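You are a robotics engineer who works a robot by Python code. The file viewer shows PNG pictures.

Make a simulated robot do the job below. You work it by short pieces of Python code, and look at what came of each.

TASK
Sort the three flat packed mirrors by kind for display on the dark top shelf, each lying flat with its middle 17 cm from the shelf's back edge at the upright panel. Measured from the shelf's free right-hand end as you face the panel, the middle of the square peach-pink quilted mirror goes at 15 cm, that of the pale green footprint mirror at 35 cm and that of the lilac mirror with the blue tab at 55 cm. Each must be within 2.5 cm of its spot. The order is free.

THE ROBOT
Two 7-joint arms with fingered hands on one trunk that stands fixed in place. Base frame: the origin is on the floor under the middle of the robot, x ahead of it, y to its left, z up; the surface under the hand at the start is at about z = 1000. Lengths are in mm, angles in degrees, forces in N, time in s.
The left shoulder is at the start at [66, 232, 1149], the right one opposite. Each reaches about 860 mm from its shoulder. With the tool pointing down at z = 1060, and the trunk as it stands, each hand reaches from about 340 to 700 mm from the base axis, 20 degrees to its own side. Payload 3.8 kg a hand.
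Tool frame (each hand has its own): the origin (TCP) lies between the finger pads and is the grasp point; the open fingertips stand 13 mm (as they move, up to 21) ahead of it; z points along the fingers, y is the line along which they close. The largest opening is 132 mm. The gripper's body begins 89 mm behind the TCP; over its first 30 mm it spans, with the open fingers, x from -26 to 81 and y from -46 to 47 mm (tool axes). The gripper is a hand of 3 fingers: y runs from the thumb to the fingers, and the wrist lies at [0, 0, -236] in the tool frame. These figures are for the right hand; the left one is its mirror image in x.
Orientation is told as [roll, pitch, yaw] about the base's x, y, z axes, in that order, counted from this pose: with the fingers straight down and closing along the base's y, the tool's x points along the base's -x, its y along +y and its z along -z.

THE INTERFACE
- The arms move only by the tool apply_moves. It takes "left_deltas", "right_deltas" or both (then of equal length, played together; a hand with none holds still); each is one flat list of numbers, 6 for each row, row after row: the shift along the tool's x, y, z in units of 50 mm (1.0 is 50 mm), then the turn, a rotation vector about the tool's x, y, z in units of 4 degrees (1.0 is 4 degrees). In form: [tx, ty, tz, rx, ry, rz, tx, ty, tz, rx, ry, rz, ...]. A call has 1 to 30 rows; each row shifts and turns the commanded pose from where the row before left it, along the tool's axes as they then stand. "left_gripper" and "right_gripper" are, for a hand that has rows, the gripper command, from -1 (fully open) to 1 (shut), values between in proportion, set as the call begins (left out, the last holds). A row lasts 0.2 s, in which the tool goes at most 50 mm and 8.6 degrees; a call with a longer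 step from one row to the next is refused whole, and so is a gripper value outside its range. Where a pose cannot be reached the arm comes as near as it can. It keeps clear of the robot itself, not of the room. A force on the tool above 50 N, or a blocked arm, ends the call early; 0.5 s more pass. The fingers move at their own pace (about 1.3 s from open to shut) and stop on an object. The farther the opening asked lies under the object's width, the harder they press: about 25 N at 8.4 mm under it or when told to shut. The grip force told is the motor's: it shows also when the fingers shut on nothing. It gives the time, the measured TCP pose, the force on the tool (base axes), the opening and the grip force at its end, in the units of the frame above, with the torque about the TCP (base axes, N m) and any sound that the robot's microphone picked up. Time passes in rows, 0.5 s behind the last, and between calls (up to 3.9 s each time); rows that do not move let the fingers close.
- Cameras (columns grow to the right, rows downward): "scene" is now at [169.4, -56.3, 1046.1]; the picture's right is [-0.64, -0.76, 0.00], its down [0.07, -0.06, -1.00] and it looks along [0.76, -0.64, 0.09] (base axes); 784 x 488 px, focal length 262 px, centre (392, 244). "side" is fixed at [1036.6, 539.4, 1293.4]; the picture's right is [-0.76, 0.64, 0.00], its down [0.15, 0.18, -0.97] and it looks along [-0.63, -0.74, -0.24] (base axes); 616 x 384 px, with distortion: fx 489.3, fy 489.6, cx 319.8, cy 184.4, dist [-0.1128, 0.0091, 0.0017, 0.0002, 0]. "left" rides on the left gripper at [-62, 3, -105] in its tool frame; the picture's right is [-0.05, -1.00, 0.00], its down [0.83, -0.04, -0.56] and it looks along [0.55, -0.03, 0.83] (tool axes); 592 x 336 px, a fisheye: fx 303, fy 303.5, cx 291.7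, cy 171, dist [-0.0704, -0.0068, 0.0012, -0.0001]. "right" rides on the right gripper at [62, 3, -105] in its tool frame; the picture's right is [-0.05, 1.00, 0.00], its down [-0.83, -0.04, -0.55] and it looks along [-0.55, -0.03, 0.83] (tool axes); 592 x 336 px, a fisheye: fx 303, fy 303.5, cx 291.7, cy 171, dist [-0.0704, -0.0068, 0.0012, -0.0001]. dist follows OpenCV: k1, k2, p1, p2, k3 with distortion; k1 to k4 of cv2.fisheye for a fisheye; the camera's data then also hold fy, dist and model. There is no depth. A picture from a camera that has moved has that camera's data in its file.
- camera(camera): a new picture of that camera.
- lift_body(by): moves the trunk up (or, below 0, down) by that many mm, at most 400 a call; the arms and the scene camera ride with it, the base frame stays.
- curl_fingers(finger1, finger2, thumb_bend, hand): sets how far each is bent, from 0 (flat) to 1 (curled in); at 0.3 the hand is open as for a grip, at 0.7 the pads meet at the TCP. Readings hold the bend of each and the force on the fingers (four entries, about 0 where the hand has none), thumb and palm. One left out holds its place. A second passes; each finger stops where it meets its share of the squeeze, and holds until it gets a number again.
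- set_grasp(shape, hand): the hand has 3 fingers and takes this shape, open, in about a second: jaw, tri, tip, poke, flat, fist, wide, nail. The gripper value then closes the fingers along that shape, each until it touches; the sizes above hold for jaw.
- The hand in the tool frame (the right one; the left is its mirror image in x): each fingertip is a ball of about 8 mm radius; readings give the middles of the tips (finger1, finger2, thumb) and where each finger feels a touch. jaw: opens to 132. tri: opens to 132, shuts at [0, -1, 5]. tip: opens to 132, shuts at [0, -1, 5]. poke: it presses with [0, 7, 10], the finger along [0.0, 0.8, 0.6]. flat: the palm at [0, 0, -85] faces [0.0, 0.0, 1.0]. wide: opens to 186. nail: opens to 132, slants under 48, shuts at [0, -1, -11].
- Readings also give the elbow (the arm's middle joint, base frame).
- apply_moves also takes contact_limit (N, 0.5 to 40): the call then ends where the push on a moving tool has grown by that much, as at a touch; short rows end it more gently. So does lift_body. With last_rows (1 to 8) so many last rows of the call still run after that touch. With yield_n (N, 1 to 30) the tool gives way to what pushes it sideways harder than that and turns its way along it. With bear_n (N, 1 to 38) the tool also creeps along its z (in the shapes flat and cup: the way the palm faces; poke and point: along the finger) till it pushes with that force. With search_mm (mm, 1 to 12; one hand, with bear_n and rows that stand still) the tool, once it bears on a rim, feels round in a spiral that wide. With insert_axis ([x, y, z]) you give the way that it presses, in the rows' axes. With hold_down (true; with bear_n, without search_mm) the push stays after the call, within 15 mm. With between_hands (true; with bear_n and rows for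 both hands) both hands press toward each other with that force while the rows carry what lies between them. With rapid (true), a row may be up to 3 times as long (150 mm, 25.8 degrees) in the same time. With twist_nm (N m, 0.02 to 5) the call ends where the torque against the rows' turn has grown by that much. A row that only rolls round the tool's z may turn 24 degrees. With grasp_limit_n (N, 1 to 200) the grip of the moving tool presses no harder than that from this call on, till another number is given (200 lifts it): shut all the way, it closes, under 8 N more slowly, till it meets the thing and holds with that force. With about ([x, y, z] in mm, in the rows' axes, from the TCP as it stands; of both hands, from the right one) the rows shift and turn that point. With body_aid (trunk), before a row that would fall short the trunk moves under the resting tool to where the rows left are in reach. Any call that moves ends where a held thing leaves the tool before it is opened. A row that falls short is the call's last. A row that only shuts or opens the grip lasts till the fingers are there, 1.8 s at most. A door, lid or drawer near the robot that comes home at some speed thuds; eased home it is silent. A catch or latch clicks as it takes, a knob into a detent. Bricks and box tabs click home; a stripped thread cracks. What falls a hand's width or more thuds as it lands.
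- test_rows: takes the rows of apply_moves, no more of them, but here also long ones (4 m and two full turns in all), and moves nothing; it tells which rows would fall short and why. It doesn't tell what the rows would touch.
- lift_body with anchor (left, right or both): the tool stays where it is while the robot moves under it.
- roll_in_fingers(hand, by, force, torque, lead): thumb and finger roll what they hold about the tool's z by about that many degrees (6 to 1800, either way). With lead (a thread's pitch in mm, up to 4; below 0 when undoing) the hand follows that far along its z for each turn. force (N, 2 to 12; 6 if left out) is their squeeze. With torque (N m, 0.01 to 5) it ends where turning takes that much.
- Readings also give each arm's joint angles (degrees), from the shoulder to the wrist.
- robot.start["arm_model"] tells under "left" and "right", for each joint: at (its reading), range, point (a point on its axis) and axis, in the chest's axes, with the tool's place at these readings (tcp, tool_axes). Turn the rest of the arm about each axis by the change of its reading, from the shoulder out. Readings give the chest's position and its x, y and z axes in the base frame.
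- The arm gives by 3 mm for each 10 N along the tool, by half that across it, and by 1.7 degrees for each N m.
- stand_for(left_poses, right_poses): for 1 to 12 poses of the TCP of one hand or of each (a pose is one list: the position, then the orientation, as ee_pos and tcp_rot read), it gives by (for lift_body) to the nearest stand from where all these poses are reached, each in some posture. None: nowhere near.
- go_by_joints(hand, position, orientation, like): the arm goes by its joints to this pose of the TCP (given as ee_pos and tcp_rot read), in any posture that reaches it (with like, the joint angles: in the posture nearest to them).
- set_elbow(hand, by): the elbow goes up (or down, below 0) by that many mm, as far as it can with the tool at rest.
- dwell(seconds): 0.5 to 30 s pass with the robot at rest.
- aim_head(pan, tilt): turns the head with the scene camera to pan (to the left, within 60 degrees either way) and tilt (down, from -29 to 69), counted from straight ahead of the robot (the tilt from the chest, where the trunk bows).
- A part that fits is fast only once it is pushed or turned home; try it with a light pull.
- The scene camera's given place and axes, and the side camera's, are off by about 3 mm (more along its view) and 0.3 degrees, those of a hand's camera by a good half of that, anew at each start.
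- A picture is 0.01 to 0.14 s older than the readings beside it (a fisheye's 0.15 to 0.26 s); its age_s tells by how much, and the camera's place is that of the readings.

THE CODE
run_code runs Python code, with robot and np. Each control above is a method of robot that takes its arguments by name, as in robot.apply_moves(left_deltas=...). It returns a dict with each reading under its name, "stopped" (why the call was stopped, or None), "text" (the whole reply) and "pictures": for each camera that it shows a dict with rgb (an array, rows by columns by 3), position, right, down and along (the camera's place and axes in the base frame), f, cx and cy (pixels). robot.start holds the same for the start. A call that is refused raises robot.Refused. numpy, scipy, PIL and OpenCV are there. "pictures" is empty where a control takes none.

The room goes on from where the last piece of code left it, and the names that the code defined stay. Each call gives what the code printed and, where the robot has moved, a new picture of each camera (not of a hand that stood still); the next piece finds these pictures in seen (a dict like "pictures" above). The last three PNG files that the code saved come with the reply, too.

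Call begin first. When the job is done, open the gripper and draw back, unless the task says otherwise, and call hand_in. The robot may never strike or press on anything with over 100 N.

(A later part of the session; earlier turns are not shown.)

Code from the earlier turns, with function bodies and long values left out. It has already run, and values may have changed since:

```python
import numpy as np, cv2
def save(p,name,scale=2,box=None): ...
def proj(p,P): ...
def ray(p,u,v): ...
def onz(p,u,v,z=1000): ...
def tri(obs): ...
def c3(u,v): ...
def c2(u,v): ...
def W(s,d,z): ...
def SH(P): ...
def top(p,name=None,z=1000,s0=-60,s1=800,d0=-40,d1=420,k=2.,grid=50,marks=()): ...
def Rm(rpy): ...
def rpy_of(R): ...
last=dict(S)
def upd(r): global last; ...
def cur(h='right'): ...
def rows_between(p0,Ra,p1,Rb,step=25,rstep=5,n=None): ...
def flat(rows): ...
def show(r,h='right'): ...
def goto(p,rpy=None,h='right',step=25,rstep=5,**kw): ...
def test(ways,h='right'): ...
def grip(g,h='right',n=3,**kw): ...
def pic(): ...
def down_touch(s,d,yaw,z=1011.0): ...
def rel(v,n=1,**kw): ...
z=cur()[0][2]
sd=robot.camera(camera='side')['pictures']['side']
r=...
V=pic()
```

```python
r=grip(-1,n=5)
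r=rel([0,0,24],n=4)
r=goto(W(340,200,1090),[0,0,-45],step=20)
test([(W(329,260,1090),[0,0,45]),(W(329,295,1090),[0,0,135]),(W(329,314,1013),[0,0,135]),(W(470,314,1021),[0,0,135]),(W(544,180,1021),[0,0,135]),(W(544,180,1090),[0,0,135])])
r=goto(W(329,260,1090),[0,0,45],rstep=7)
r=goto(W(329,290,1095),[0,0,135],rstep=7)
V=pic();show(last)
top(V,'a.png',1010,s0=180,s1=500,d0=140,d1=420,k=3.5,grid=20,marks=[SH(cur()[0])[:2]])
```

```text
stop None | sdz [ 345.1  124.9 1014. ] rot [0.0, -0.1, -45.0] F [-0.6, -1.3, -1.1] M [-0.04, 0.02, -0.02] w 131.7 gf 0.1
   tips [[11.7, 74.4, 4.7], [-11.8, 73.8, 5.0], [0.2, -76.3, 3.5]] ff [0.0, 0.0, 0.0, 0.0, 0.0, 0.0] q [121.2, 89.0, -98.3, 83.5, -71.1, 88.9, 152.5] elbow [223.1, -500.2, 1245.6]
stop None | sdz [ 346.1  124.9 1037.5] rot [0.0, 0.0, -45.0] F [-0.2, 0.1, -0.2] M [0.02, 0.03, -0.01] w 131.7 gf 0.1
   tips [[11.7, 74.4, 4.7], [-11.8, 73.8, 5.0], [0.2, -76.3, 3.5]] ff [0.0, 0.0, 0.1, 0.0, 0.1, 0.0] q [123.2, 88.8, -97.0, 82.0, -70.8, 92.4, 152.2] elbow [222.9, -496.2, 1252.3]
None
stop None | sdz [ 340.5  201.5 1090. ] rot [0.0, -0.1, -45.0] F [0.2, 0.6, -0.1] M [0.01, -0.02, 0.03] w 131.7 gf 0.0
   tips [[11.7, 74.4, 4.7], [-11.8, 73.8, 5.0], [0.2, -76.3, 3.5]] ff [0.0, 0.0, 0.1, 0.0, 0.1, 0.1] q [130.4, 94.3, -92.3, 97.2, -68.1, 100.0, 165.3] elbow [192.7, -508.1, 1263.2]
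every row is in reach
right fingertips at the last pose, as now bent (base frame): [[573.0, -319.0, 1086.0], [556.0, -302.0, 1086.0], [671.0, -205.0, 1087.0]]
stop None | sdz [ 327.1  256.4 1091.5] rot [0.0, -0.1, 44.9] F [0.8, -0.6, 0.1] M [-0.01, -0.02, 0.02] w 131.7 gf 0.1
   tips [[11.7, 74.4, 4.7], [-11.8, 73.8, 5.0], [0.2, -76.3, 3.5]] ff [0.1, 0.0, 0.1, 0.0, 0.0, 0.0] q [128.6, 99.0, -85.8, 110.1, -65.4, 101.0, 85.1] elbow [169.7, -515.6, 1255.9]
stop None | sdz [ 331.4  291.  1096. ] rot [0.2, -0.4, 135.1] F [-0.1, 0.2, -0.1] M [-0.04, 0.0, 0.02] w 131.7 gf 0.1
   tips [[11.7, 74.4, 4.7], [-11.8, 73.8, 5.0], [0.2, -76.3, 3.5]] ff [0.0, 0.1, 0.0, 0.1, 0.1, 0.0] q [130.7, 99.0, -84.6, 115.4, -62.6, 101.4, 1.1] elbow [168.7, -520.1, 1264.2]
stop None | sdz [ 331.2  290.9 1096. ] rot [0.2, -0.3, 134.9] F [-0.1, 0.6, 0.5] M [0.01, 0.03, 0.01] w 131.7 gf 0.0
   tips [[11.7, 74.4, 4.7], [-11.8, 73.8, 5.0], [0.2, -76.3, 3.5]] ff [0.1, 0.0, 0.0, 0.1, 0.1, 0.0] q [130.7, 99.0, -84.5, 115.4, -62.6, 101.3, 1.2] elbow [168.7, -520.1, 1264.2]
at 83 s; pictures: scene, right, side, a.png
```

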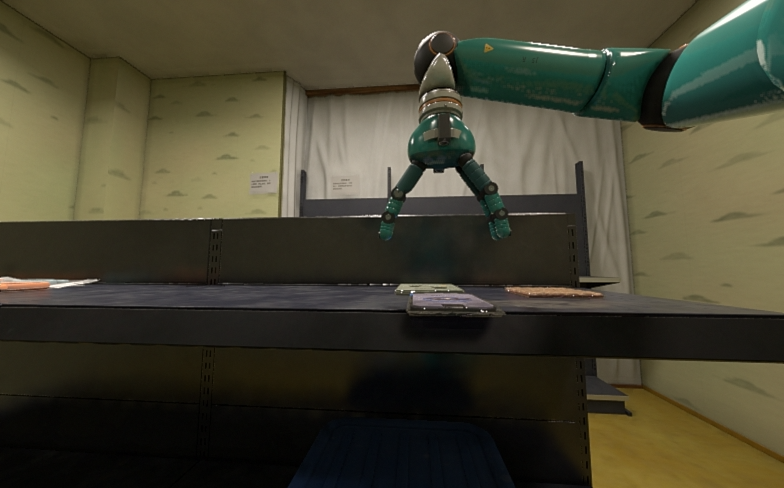

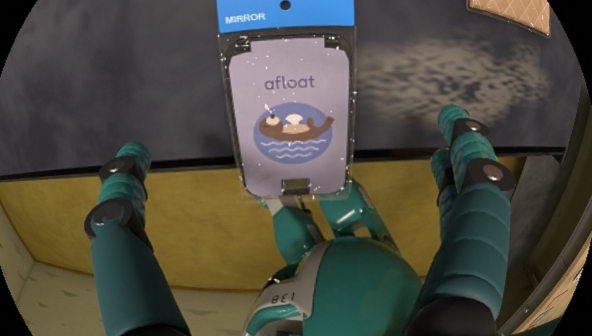

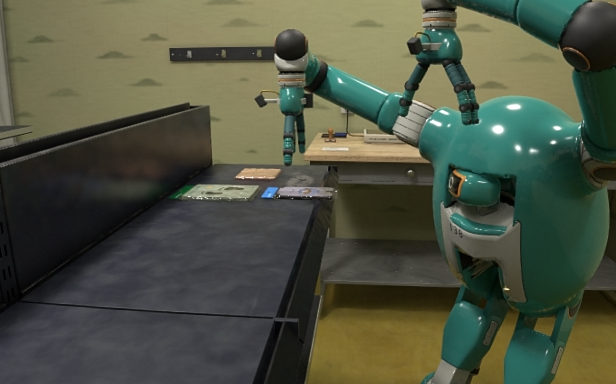

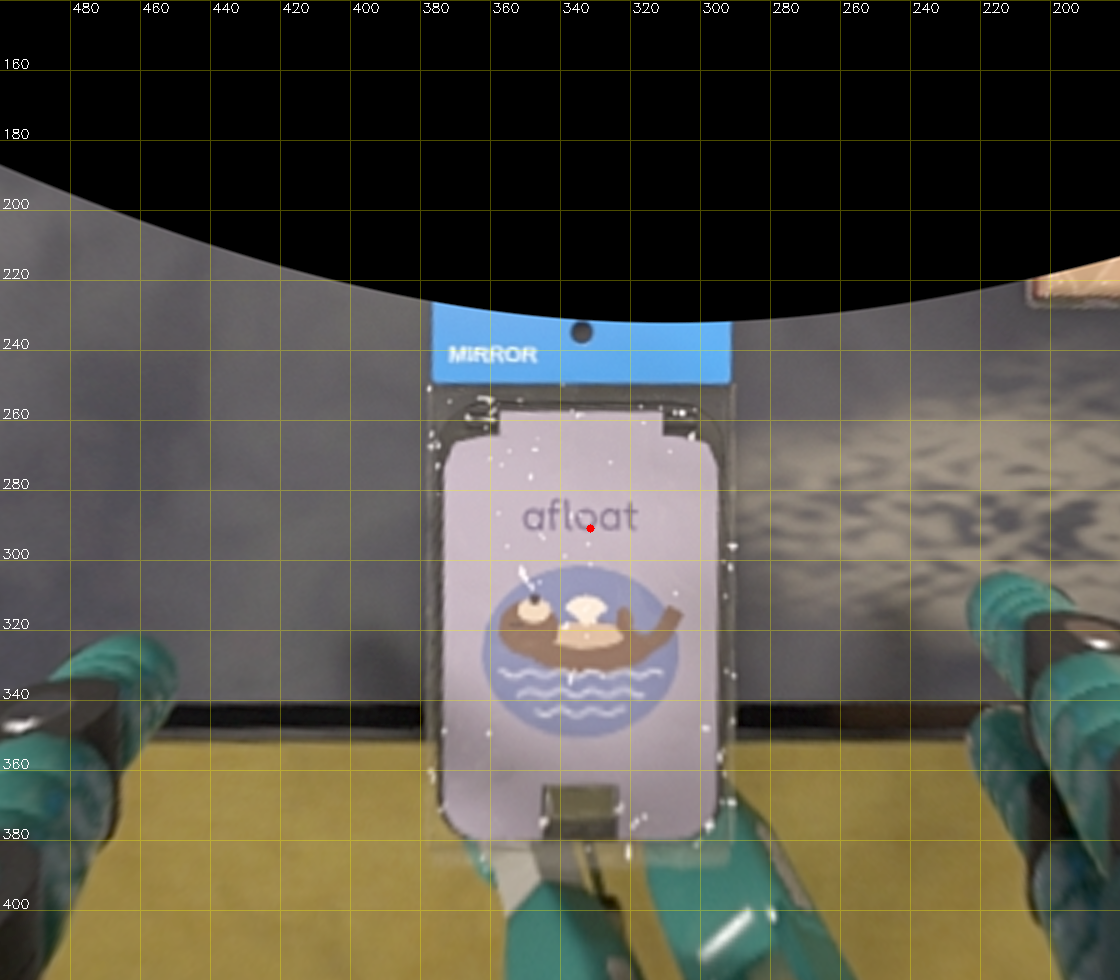

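```python
r=goto(W(334,313,1038),[0,0,135],step=10,right_gripper=-0.75)
r=goto(W(334,313,1032),[0,0,135],step=3)
V=pic();show(last)
top(V,'a.png',1010,s0=200,s1=480,d0=220,d1=420,k=3.5,grid=20,marks=[SH(cur()[0])[:2]])
```

```text
stop None | sdz [ 333.3  315.4 1036.1] rot [0.2, -0.2, 134.9] F [0.4, -1.0, -0.1] M [0.01, 0.02, -0.03] w 113.8 gf 0.1
   tips [[12.2, 65.9, 5.5], [-11.9, 64.6, 4.8], [-0.2, -67.0, 3.9]] ff [0.0, 0.0, 0.0, 0.0, 0.0, 0.0] q [124.7, 100.4, -86.1, 125.3, -66.4, 92.2, 6.2] elbow [163.2, -525.5, 1248.5]
stop None | sdz [ 334.1  311.2 1032.7] rot [-0.4, 0.3, 134.9] F [-0.3, 0.0, -0.5] M [0.0, 0.01, 0.01] w 113.8 gf 0.0
   tips [[11.8, 66.3, 5.8], [-11.9, 64.6, 4.8], [-0.2, -67.0, 3.9]] ff [0.0, 0.1, 0.0, 0.0, 0.0, 0.0] q [124.0, 100.6, -86.2, 125.3, -67.4, 91.3, 5.8] elbow [164.7, -525.8, 1247.2]
stop None | sdz [ 334.1  311.2 1032.7] rot [-0.4, 0.3, 134.9] F [-0.2, -0.2, -0.8] M [0.0, 0.0, -0.02] w 113.8 gf 0.1
   tips [[11.8, 66.3, 5.8], [-11.9, 64.6, 4.8], [-0.2, -67.0, 3.9]] ff [0.1, 0.0, 0.1, 0.0, 0.0, 0.1] q [124.0, 100.6, -86.2, 125.3, -67.4, 91.3, 5.7] elbow [164.7, -525.8, 1247.2]
at 86 s; pictures: scene, right, side, a.png
```

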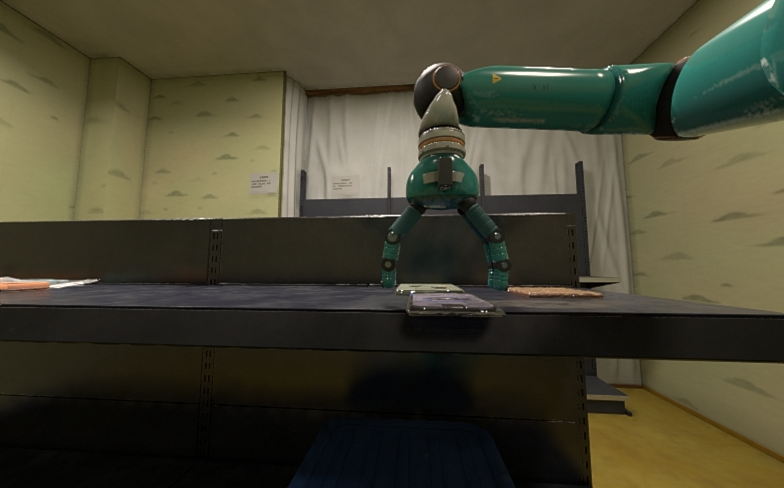

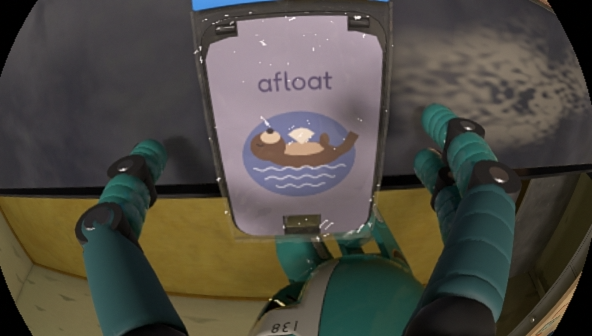

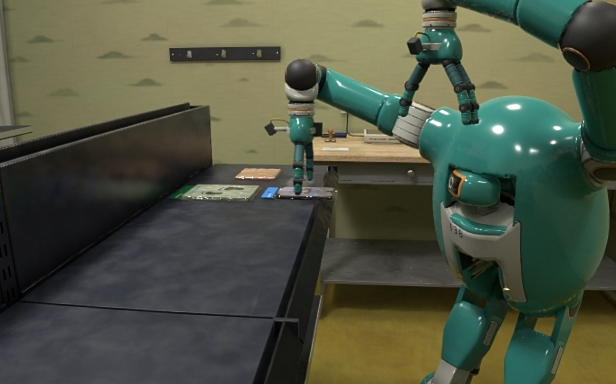

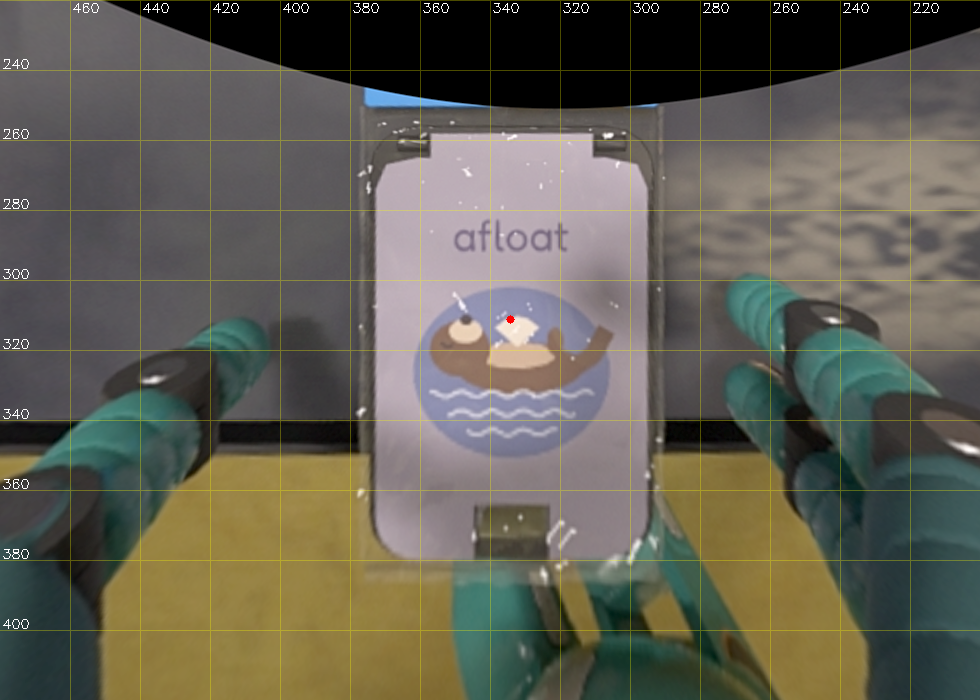

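```python
r=down_touch(334,313,135,z=1012)
z=cur()[0][2]
if z<1015:
    r=grip(-0.1,n=7,grasp_limit_n=7);print(r.get('right_touch'))
    if 75<r['right_width']<95:
        r=rel([0,0,9],n=6)
V=pic();show(last)
sd=robot.camera(camera='side')['pictures']['side']
save(sd,'a.png',7,box=(160,140,350,230))
```

```text
stop stopped in row 14 (right hand): the force on the tool changed by as much as was asked; the commanded pose now lies on the row's line, as far along as the tool got | sdz [ 333.7  313.  1012.3] rot [0.2, 0.3, 135.0] F [0.6, -0.8, 0.6] M [0.02, 0.01, -0.03] w 115.5 gf 0.1
   tips [[11.6, 66.1, 5.5], [-12.1, 66.3, 4.4], [-0.2, -67.0, 3.9]] ff [0.1, 0.2, 0.1, 0.0, 0.2, 0.0] q [121.7, 100.3, -86.9, 126.9, -69.4, 88.9, 6.7] elbow [164.4, -526.9, 1246.5]
stop None | sdz [ 333.6  313.  1012.3] rot [0.2, 0.3, 135.0] F [0.2, -1.2, -0.1] M [-0.01, 0.02, 0.01] w 115.5 gf 0.1
   tips [[11.6, 66.1, 5.5], [-12.1, 66.3, 4.4], [-0.2, -67.0, 3.9]] ff [0.2, 0.1, 0.0, 0.0, 0.0, 0.1] q [121.7, 100.3, -86.9, 126.9, -69.4, 88.9, 6.7] elbow [164.4, -526.9, 1246.5]
None
stop None | sdz [ 334.5  311.6 1013.8] rot [0.3, 0.2, 135.0] F [-1.3, -0.4, 2.0] M [-0.11, 0.12, 0.0] w 78.6 gf 7.0
   tips [[12.6, 45.6, 5.3], [-11.9, 46.1, 4.6], [0.1, -52.9, 3.6]] ff [4.8, 4.9, 0.1, 0.0, 6.8, 0.0] q [121.8, 100.2, -86.9, 126.8, -69.3, 89.2, 6.7] elbow [168.0, -525.5, 1245.5]
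[[11.4, 41.9, 7.6], [-12.3, 42.4, 7.2], [0.5, -46.5, 5.0]]
stop None | sdz [ 334.7  312.8 1021.5] rot [0.0, 0.2, 134.9] F [0.0, 0.0, -0.6] M [0.0, 0.02, -0.01] w 77.5 gf 7.3
   tips [[12.1, 45.2, 4.9], [-12.4, 44.3, 4.5], [0.1, -52.9, 3.6]] ff [3.9, 3.7, 0.0, 0.0, 7.4, 0.0] q [122.4, 100.3, -86.1, 126.3, -68.5, 90.2, 6.6] elbow [165.0, -528.3, 1241.8]
[[11.6, 39.2, 5.1], [-10.3, 38.6, 5.2], [-0.6, -46.5, 4.5]]
stop None | sdz [ 334.7  312.8 1021.4] rot [0.0, 0.2, 134.9] F [0.0, -0.6, -1.1] M [0.0, 0.01, -0.01] w 77.5 gf 7.0
   tips [[12.1, 45.2, 4.9], [-12.4, 44.3, 4.5], [0.1, -52.9, 3.6]] ff [3.8, 3.8, 0.0, 0.0, 7.5, 0.0] q [122.4, 100.3, -86.1, 126.3, -68.5, 90.2, 6.6] elbow [165.0, -528.3, 1241.8]
at 94 s; pictures: scene, right, side, a.png
```

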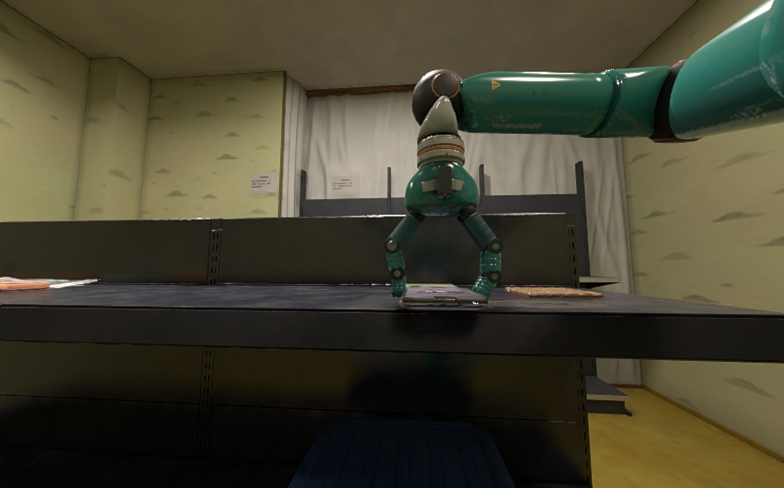

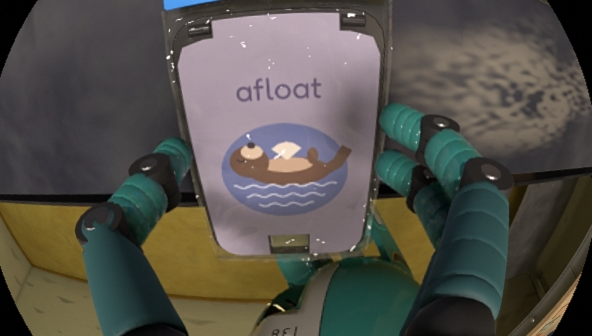

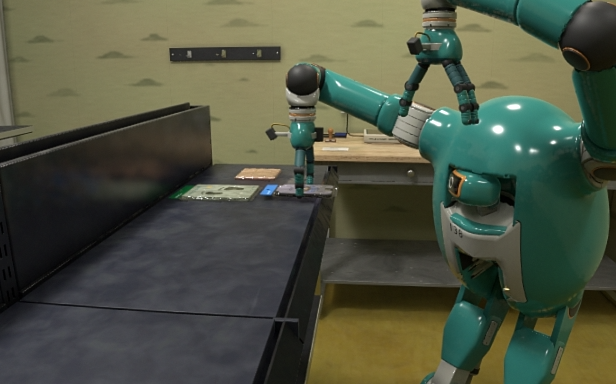

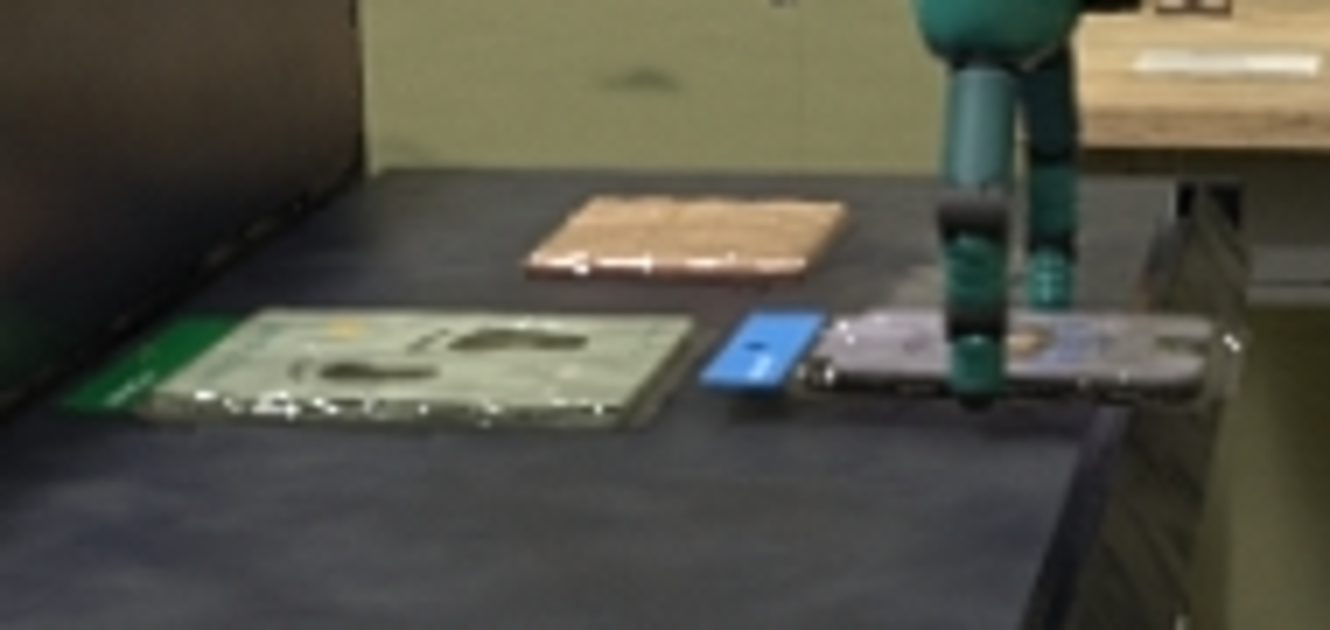

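```python
r=goto(W(470,308,1022),[0,0,135],step=8)
if not r['stopped']:
    r=goto(W(540,174,1022),[0,0,135],step=8)
if not r['stopped']:
    r=down_touch(540,174,135,z=1012)
V=pic()
top(V,'a.png',1010,s0=380,s1=700,d0=60,d1=360,k=3,grid=20,marks=[(544,173)])
```

```text
stop None | sdz [ 472.5  308.9 1022.6] rot [0.3, -0.1, 135.4] F [-0.6, -0.1, -1.7] M [-0.02, -0.03, 0.01] w 77.4 gf 7.2
   tips [[12.1, 45.2, 4.9], [-12.4, 44.3, 4.5], [0.1, -52.9, 3.6]] ff [3.7, 3.7, 0.0, 0.0, 7.4, 0.0] q [122.0, 74.8, -86.3, 105.5, -69.8, 89.1, 10.7] elbow [285.4, -446.4, 1255.4]
stop None | sdz [ 536.7  172.5 1021.4] rot [-0.2, 0.1, 135.2] F [0.6, -0.2, -0.8] M [0.0, 0.01, -0.03] w 77.4 gf 6.8
   tips [[12.1, 45.2, 4.9], [-12.4, 44.3, 4.5], [0.1, -52.9, 3.6]] ff [3.8, 3.8, 0.1, 0.1, 7.5, 0.0] q [117.8, 59.5, -86.2, 62.9, -74.2, 93.7, -16.5] elbow [339.3, -385.3, 1227.7]
stop stopped in row 7 (right hand): the force on the tool changed by as much as was asked; the commanded pose now lies on the row's line, as far along as the tool got | sdz [ 541.8  174.4 1014.1] rot [-0.2, -0.1, 135.0] F [0.4, 0.5, -0.5] M [-0.02, 0.04, -0.02] w 77.4 gf 6.7
   tips [[12.1, 45.2, 4.9], [-12.4, 44.3, 4.5], [0.1, -52.9, 3.6]] ff [4.4, 3.8, 0.0, 0.1, 7.4, 0.0] q [118.6, 59.0, -88.8, 63.0, -72.6, 92.2, -16.0] elbow [341.3, -382.1, 1230.5]
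stop None | sdz [ 541.7  174.3 1014.2] rot [-0.3, -0.1, 135.0] F [0.2, 0.5, -0.3] M [-0.02, 0.03, -0.02] w 77.4 gf 7.1
   tips [[12.1, 45.2, 4.9], [-12.4, 44.3, 4.5], [0.1, -52.9, 3.6]] ff [4.6, 3.7, 0.1, 0.0, 7.4, 0.1] q [118.6, 59.0, -88.8, 63.0, -72.6, 92.2, -16.0] elbow [340.9, -378.8, 1228.7]
[[12.0, 41.7, 7.6], [-10.8, 38.5, 4.9], [0.3, -47.3, 4.5]]
at 105 s; pictures: scene, right, side, a.png
```

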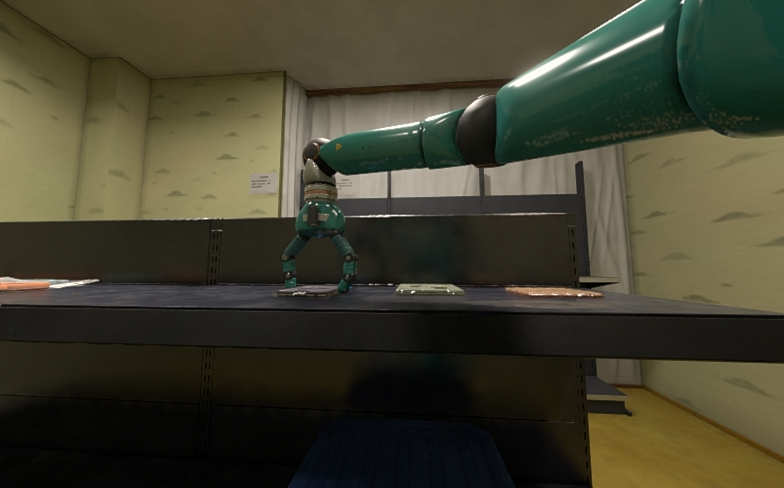

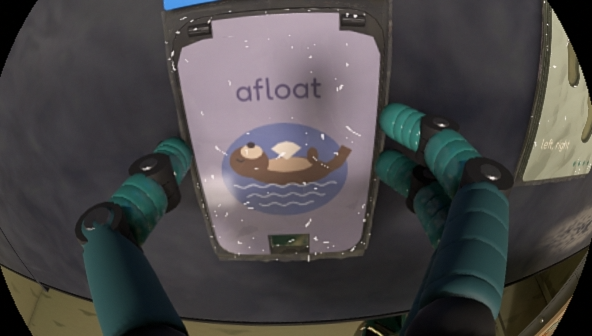

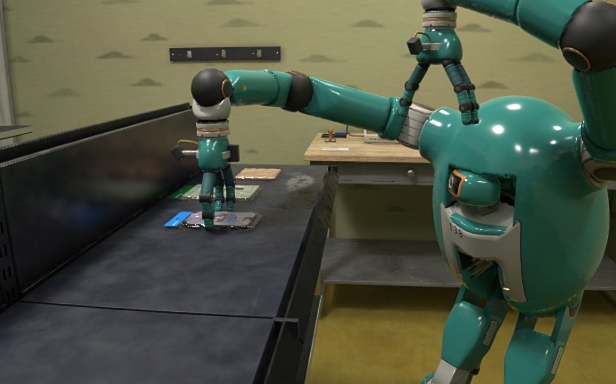

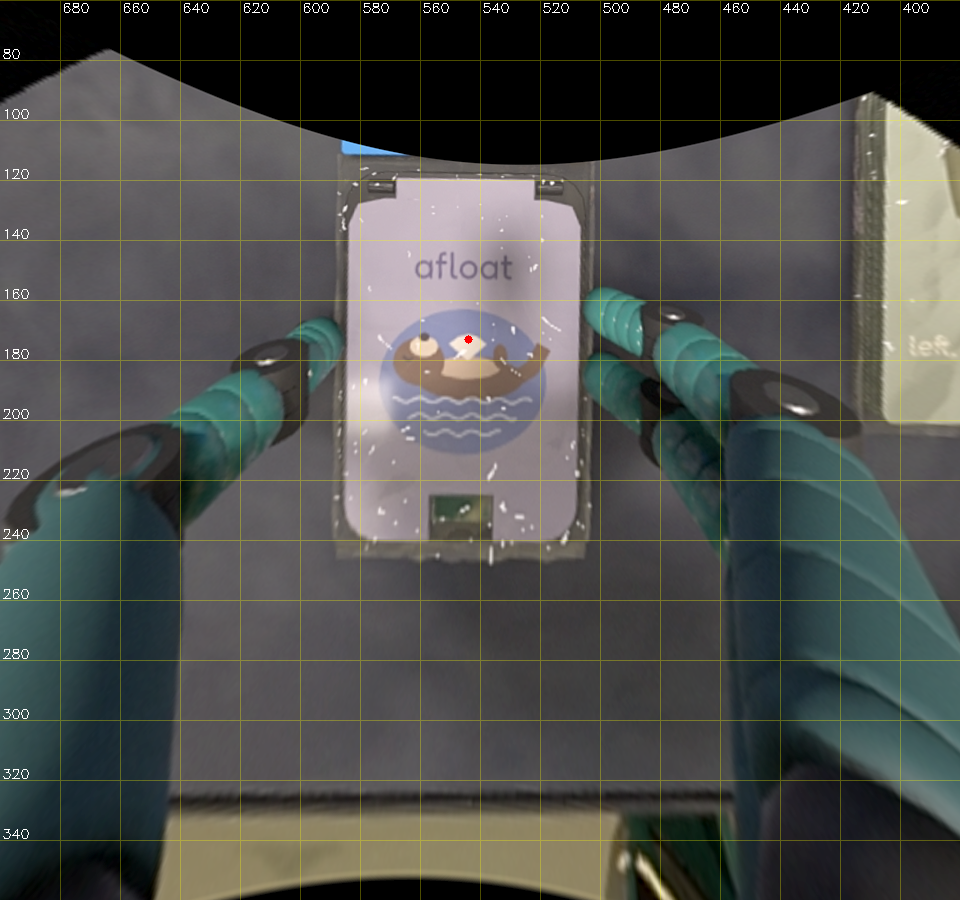

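```python
r=grip(-0.7,n=5)
r=rel([0,0,24],n=4)
r=goto(W(500,215,1090),[0,0,135],step=20,right_gripper=-1)
test([(W(400,230,1090),[0,0,45]),(W(344,190,1090),[0,0,-45]),(W(344,125,1035),[0,0,-45]),(W(344,125,1013),[0,0,-45]),(W(344,175,1020),[0,0,-45]),(W(344,175,1090),[0,0,-45])])
r=goto(W(400,230,1090),[0,0,45],rstep=7)
r=goto(W(344,170,1095),[0,0,-45],rstep=7)
V=pic();show(last)
top(V,'a.png',1008,s0=60,s1=640,d0=-20,d1=320,k=2.6,grid=20,marks=[(144,173),(344,173),(544,173)])
```

```text
stop None | sdz [ 541.7  174.2 1014.2] rot [-0.3, -0.1, 135.0] F [0.6, -0.4, -0.2] M [-0.02, -0.02, 0.0] w 111.3 gf 0.2
   tips [[12.1, 63.7, 5.5], [-13.1, 64.3, 5.2], [-0.1, -66.2, 4.1]] ff [0.0, 0.0, 0.0, 0.1, 0.1, 0.0] q [118.6, 59.1, -88.8, 63.1, -72.6, 92.1, -16.0] elbow [342.8, -384.0, 1231.6]
stop None | sdz [ 540.2  174.  1040. ] rot [-0.3, -0.1, 135.0] F [0.2, 0.0, -0.2] M [-0.02, -0.02, 0.02] w 111.3 gf 0.1
   tips [[12.1, 63.7, 5.5], [-13.1, 64.3, 5.2], [-0.1, -66.2, 4.1]] ff [0.0, 0.0, 0.0, 0.0, 0.0, 0.0] q [120.7, 58.6, -88.1, 60.9, -72.3, 95.0, -16.9] elbow [342.4, -378.1, 1239.6]
None
stop None | sdz [ 501.6  213.8 1089.1] rot [0.2, 0.2, 134.9] F [-0.2, 0.0, 1.0] M [0.02, 0.02, 0.02] w 131.8 gf 0.0
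   tips [[12.3, 73.7, 4.3], [-12.5, 73.9, 5.1], [0.4, -75.3, 3.6]] ff [0.0, 0.0, 0.1, 0.1, 0.0, 0.1] q [125.6, 67.4, -86.0, 75.9, -70.0, 99.6, -8.6] elbow [308.5, -413.2, 1267.0]
every row is in reach
right fingertips at the last pose, as now bent (base frame): [[519.0, -340.0, 1084.0], [536.0, -357.0, 1084.0], [422.0, -453.0, 1085.0]]
stop None | sdz [ 398.4  231.9 1089.8] rot [0.1, -0.1, 44.6] F [1.2, -1.0, 0.3] M [0.03, 0.02, 0.0] w 131.8 gf 0.0
   tips [[12.3, 73.7, 4.3], [-12.5, 73.9, 5.1], [0.4, -75.3, 3.6]] ff [0.0, 0.0, 0.1, 0.1, 0.1, 0.1] q [130.9, 86.0, -92.4, 97.1, -66.1, 97.2, 83.6] elbow [228.2, -480.3, 1278.4]
stop None | sdz [ 344.6  169.6 1094.2] rot [0.1, 0.0, -44.8] F [0.0, -0.5, 0.3] M [-0.02, -0.03, 0.01] w 131.8 gf 0.1
   tips [[12.3, 73.7, 4.3], [-12.5, 73.9, 5.1], [0.4, -75.3, 3.6]] ff [0.1, 0.1, 0.0, 0.0, 0.0, 0.0] q [134.3, 91.2, -99.1, 88.6, -68.0, 99.1, 158.8] elbow [205.5, -502.0, 1268.6]
stop None | sdz [ 344.8  169.8 1094.1] rot [0.1, 0.0, -44.7] F [0.1, 0.1, 0.5] M [-0.01, -0.01, -0.01] w 131.8 gf 0.1
   tips [[12.3, 73.7, 4.3], [-12.5, 73.9, 5.1], [0.4, -75.3, 3.6]] ff [0.0, 0.0, 0.1, 0.0, 0.1, 0.1] q [134.3, 91.2, -99.1, 88.7, -68.0, 99.1, 158.7] elbow [205.5, -502.0, 1268.6]
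at 116 s; pictures: scene, right, side, a.png
```

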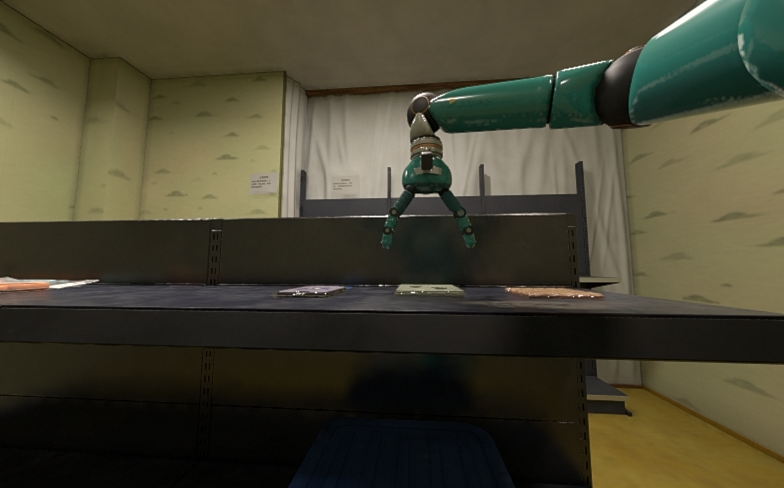

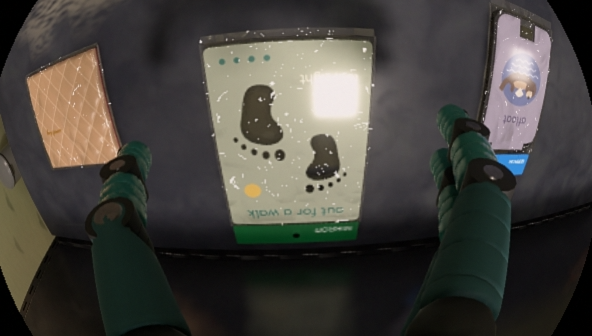

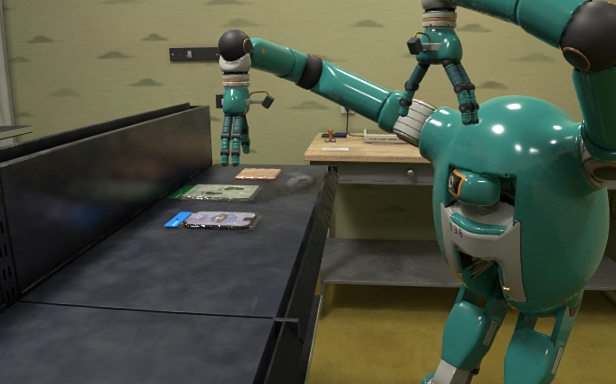

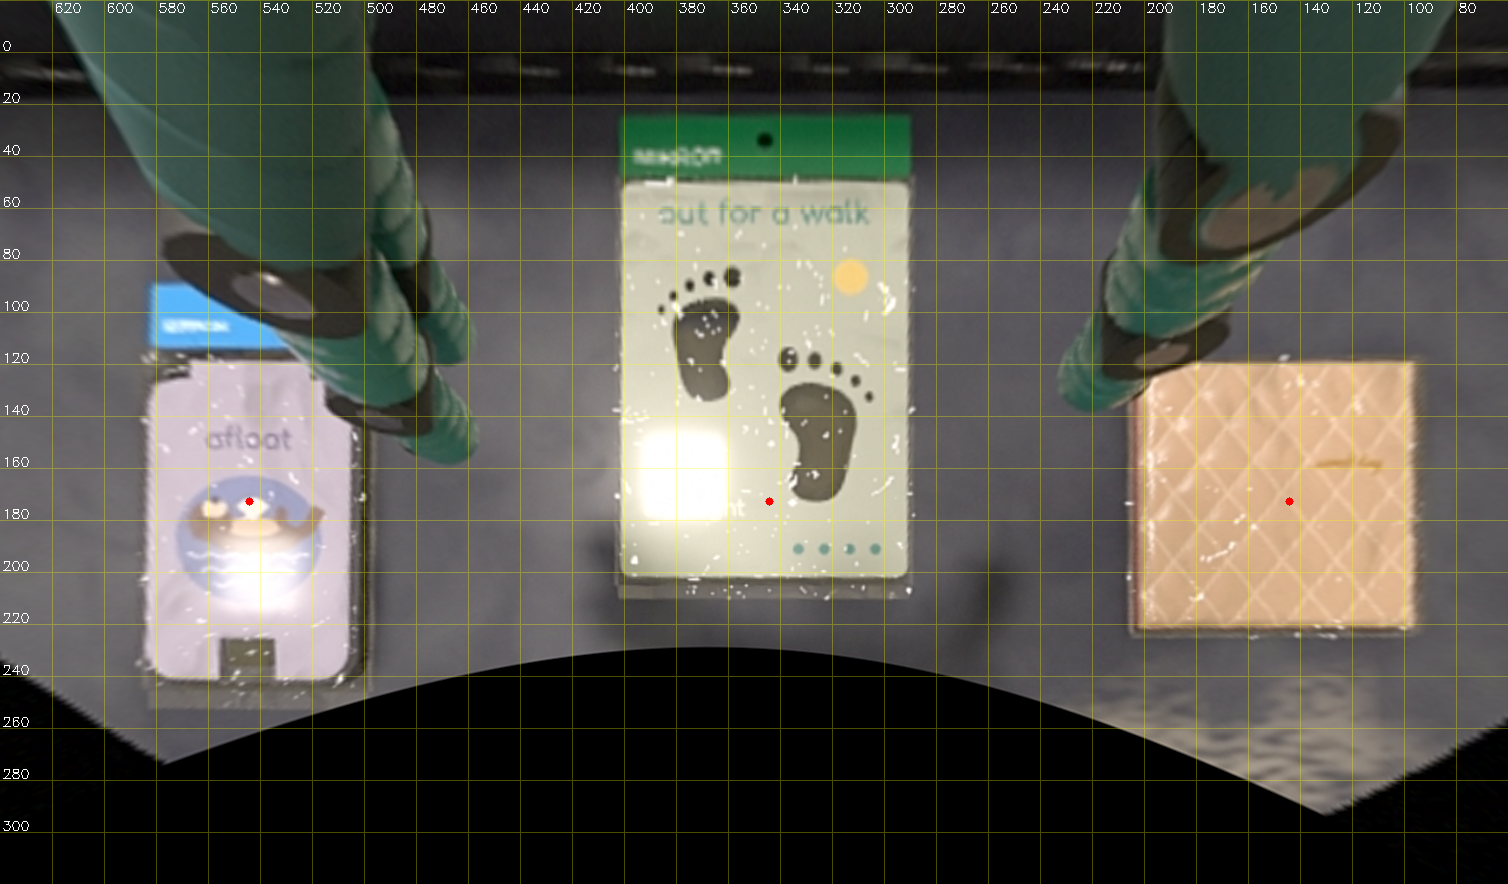

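```python
r=goto(W(345.5,123,1038),[0,0,-45],step=10)
r=goto(W(345.5,123,1032),[0,0,-45],step=3)
V=pic();show(last)
top(V,'a.png',1008,s0=220,s1=470,d0=-10,d1=220,k=3,grid=20,marks=[SH(cur()[0])[:2]])
```

```text
stop None | sdz [ 344.7  122.3 1038.5] rot [-0.1, 0.2, -45.1] F [0.1, 0.0, -0.1] M [0.0, -0.02, -0.03] w 131.8 gf 0.1
   tips [[12.3, 73.7, 4.3], [-12.5, 73.9, 5.1], [0.4, -75.3, 3.6]] ff [0.1, 0.1, 0.0, 0.0, 0.1, 0.1] q [131.2, 88.7, -106.2, 81.4, -68.3, 91.0, 151.1] elbow [223.4, -493.9, 1261.5]
stop None | sdz [ 346.7  123.8 1031.3] rot [0.0, 0.1, -45.1] F [-0.2, -0.1, -0.6] M [0.0, 0.0, 0.0] w 131.8 gf 0.1
   tips [[12.3, 73.7, 4.3], [-12.5, 73.9, 5.1], [0.4, -75.3, 3.6]] ff [0.0, 0.1, 0.1, 0.0, 0.1, 0.0] q [130.4, 88.7, -106.3, 82.1, -68.5, 89.9, 151.4] elbow [223.7, -491.6, 1261.1]
stop None | sdz [ 346.7  123.8 1031.4] rot [0.0, 0.1, -45.1] F [0.1, -0.1, -0.7] M [0.03, 0.01, 0.04] w 131.8 gf 0.2
   tips [[12.3, 73.7, 4.3], [-12.5, 73.9, 5.1], [0.4, -75.3, 3.6]] ff [0.0, 0.0, 0.0, 0.0, 0.0, 0.0] q [130.4, 88.7, -106.3, 82.0, -68.5, 89.9, 151.4] elbow [223.7, -491.6, 1261.1]
at 120 s; pictures: scene, right, side, a.png
```

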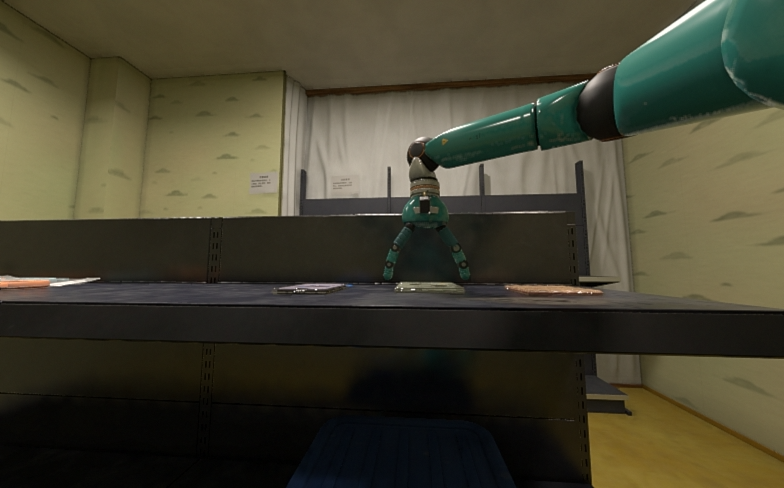

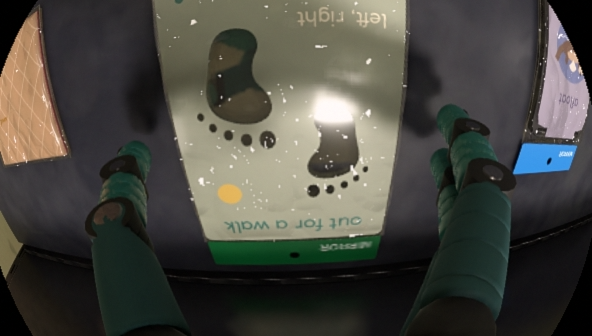

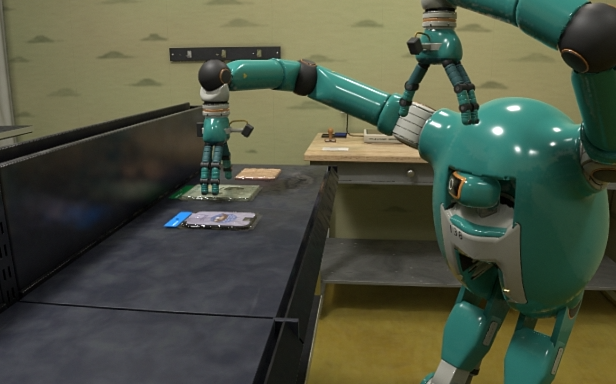

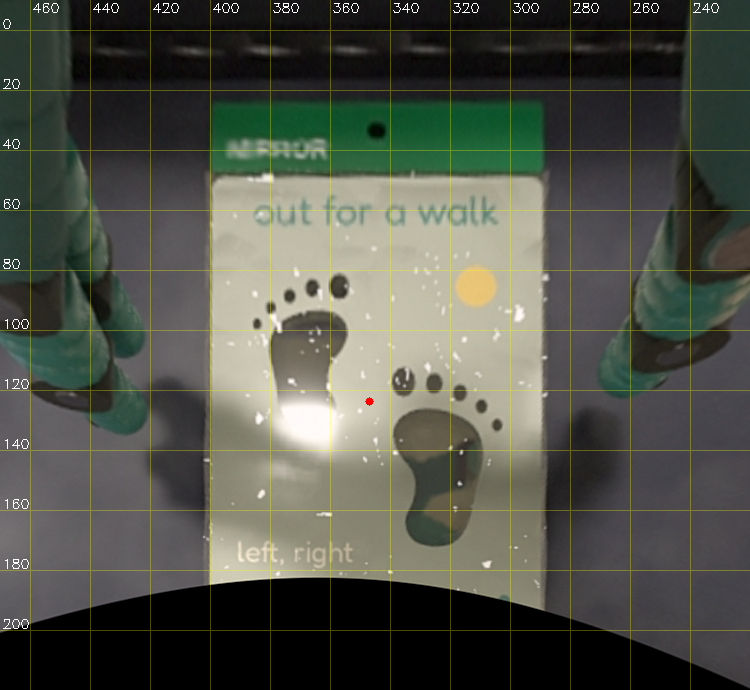

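```python
r=down_touch(345,123,-45,z=1012)
z=cur()[0][2]
if z<1015:
    r=grip(-0.4,n=6,grasp_limit_n=7);print(r.get('right_touch'))
    if 100<r['right_width']<115:
        d0=SH(cur()[0])[1]
        r=rel([0,0,9],n=6)
        if not r['stopped']:
            r=goto(W(346,d0+53,1021),[0,0,-45],step=6)
        if not r['stopped']:
            r=down_touch(346,d0+53,-45,z=1012)
V=pic();show(last)
top(V,'a.png',1008,s0=160,s1=530,d0=-10,d1=280,k=3,grid=20,marks=[(344,173)])
```

```text
stop None | sdz [ 343.9  120.3 1013.7] rot [0.1, -0.4, -45.1] F [0.2, 0.0, 0.8] M [0.02, -0.02, 0.02] w 131.8 gf 0.1
   tips [[12.3, 73.7, 4.3], [-12.5, 73.9, 5.1], [0.4, -75.3, 3.6]] ff [0.2, 0.1, 0.0, 0.0, 0.0, 0.0] q [128.5, 89.1, -106.6, 83.5, -69.3, 87.2, 151.9] elbow [220.9, -495.9, 1249.7]
stop None | sdz [ 344.   120.4 1013.7] rot [0.1, -0.4, -45.1] F [0.0, -1.0, 0.2] M [0.0, 0.0, 0.0] w 131.8 gf 0.0
   tips [[12.3, 73.7, 4.3], [-12.5, 73.9, 5.1], [0.4, -75.3, 3.6]] ff [0.2, 0.1, 0.1, 0.0, 0.0, 0.0] q [128.5, 89.1, -106.6, 83.5, -69.3, 87.1, 151.8] elbow [220.9, -495.9, 1249.7]
None
stop None | sdz [ 346.4  121.1 1013.8] rot [0.3, -0.4, -45.2] F [0.9, -0.3, 2.4] M [0.15, -0.13, -0.01] w 110.5 gf 6.9
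   tips [[11.9, 62.0, 6.4], [-11.6, 62.5, 6.4], [-0.7, -65.0, 5.5]] ff [4.4, 3.5, 0.0, 0.1, 5.6, 0.1] q [128.5, 89.2, -106.5, 83.6, -69.2, 87.0, 151.8] elbow [220.9, -495.9, 1249.7]
[[13.3, 59.6, 9.6], [-10.9, 58.4, 7.8], [-0.4, -57.3, 4.4]]
stop None | sdz [ 345.6  122.2 1022.9] rot [0.0, -0.4, -45.0] F [0.2, 0.0, -1.2] M [0.03, -0.01, 0.0] w 109.9 gf 6.6
   tips [[11.3, 60.7, 5.8], [-11.6, 60.6, 5.9], [-0.7, -65.0, 5.5]] ff [2.7, 2.9, 0.0, 0.0, 5.7, 0.0] q [129.2, 89.2, -106.0, 83.1, -69.3, 88.6, 151.8] elbow [219.4, -496.0, 1257.0]
[[12.2, 55.4, 5.6], [-12.2, 54.4, 6.2], [-0.9, -58.1, 5.2]]
stop None | sdz [ 345.   173.6 1019.7] rot [0.0, 0.1, -44.6] F [0.4, 0.4, -0.6] M [0.0, 0.02, 0.03] w 109.9 gf 7.3
   tips [[11.3, 60.7, 5.8], [-11.6, 60.6, 5.9], [-0.7, -65.0, 5.5]] ff [2.7, 3.0, 0.0, 0.0, 5.7, 0.0] q [131.0, 93.6, -104.6, 96.6, -69.9, 88.5, 160.8] elbow [199.7, -507.8, 1252.5]
stop stopped in row 6 (right hand): the force on the tool changed by as much as was asked; the commanded pose now lies on the row's line, as far along as the tool got | sdz [ 345.5  174.5 1013.7] rot [0.1, 0.0, -45.1] F [0.3, -0.5, -0.7] M [0.04, -0.02, 0.01] w 108.2 gf 7.2
   tips [[11.3, 60.7, 5.8], [-11.8, 61.7, 4.9], [-0.2, -63.2, 4.2]] ff [3.9, 3.0, 0.0, 0.1, 6.4, 0.1] q [130.2, 93.6, -104.7, 97.0, -70.1, 87.5, 161.5] elbow [201.3, -509.6, 1255.2]
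stop None | sdz [ 345.4  174.5 1013.7] rot [0.0, 0.0, -45.1] F [-0.9, -0.8, -0.3] M [0.05, -0.02, 0.01] w 108.2 gf 7.5
   tips [[11.3, 60.7, 5.8], [-11.6, 61.4, 5.7], [-0.2, -63.2, 4.2]] ff [4.0, 2.9, 0.1, 0.1, 6.5, 0.0] q [130.2, 93.6, -104.7, 97.0, -70.1, 87.5, 161.5] elbow [201.3, -509.6, 1255.2]
[[11.5, 56.0, 7.1], [-12.4, 55.2, 4.7], [-0.3, -57.6, 3.9]]
stop None | sdz [ 345.5  174.5 1013.7] rot [0.0, 0.0, -45.1] F [0.5, -0.7, -1.3] M [0.01, -0.03, 0.02] w 108.2 gf 7.1
   tips [[11.3, 60.7, 5.8], [-11.6, 61.4, 5.7], [-0.2, -63.2, 4.2]] ff [3.9, 2.8, 0.0, 0.1, 6.5, 0.0] q [130.2, 93.6, -104.7, 96.9, -70.1, 87.5, 161.5] elbow [201.3, -509.6, 1255.2]
at 131 s; pictures: scene, right, side, a.png
```

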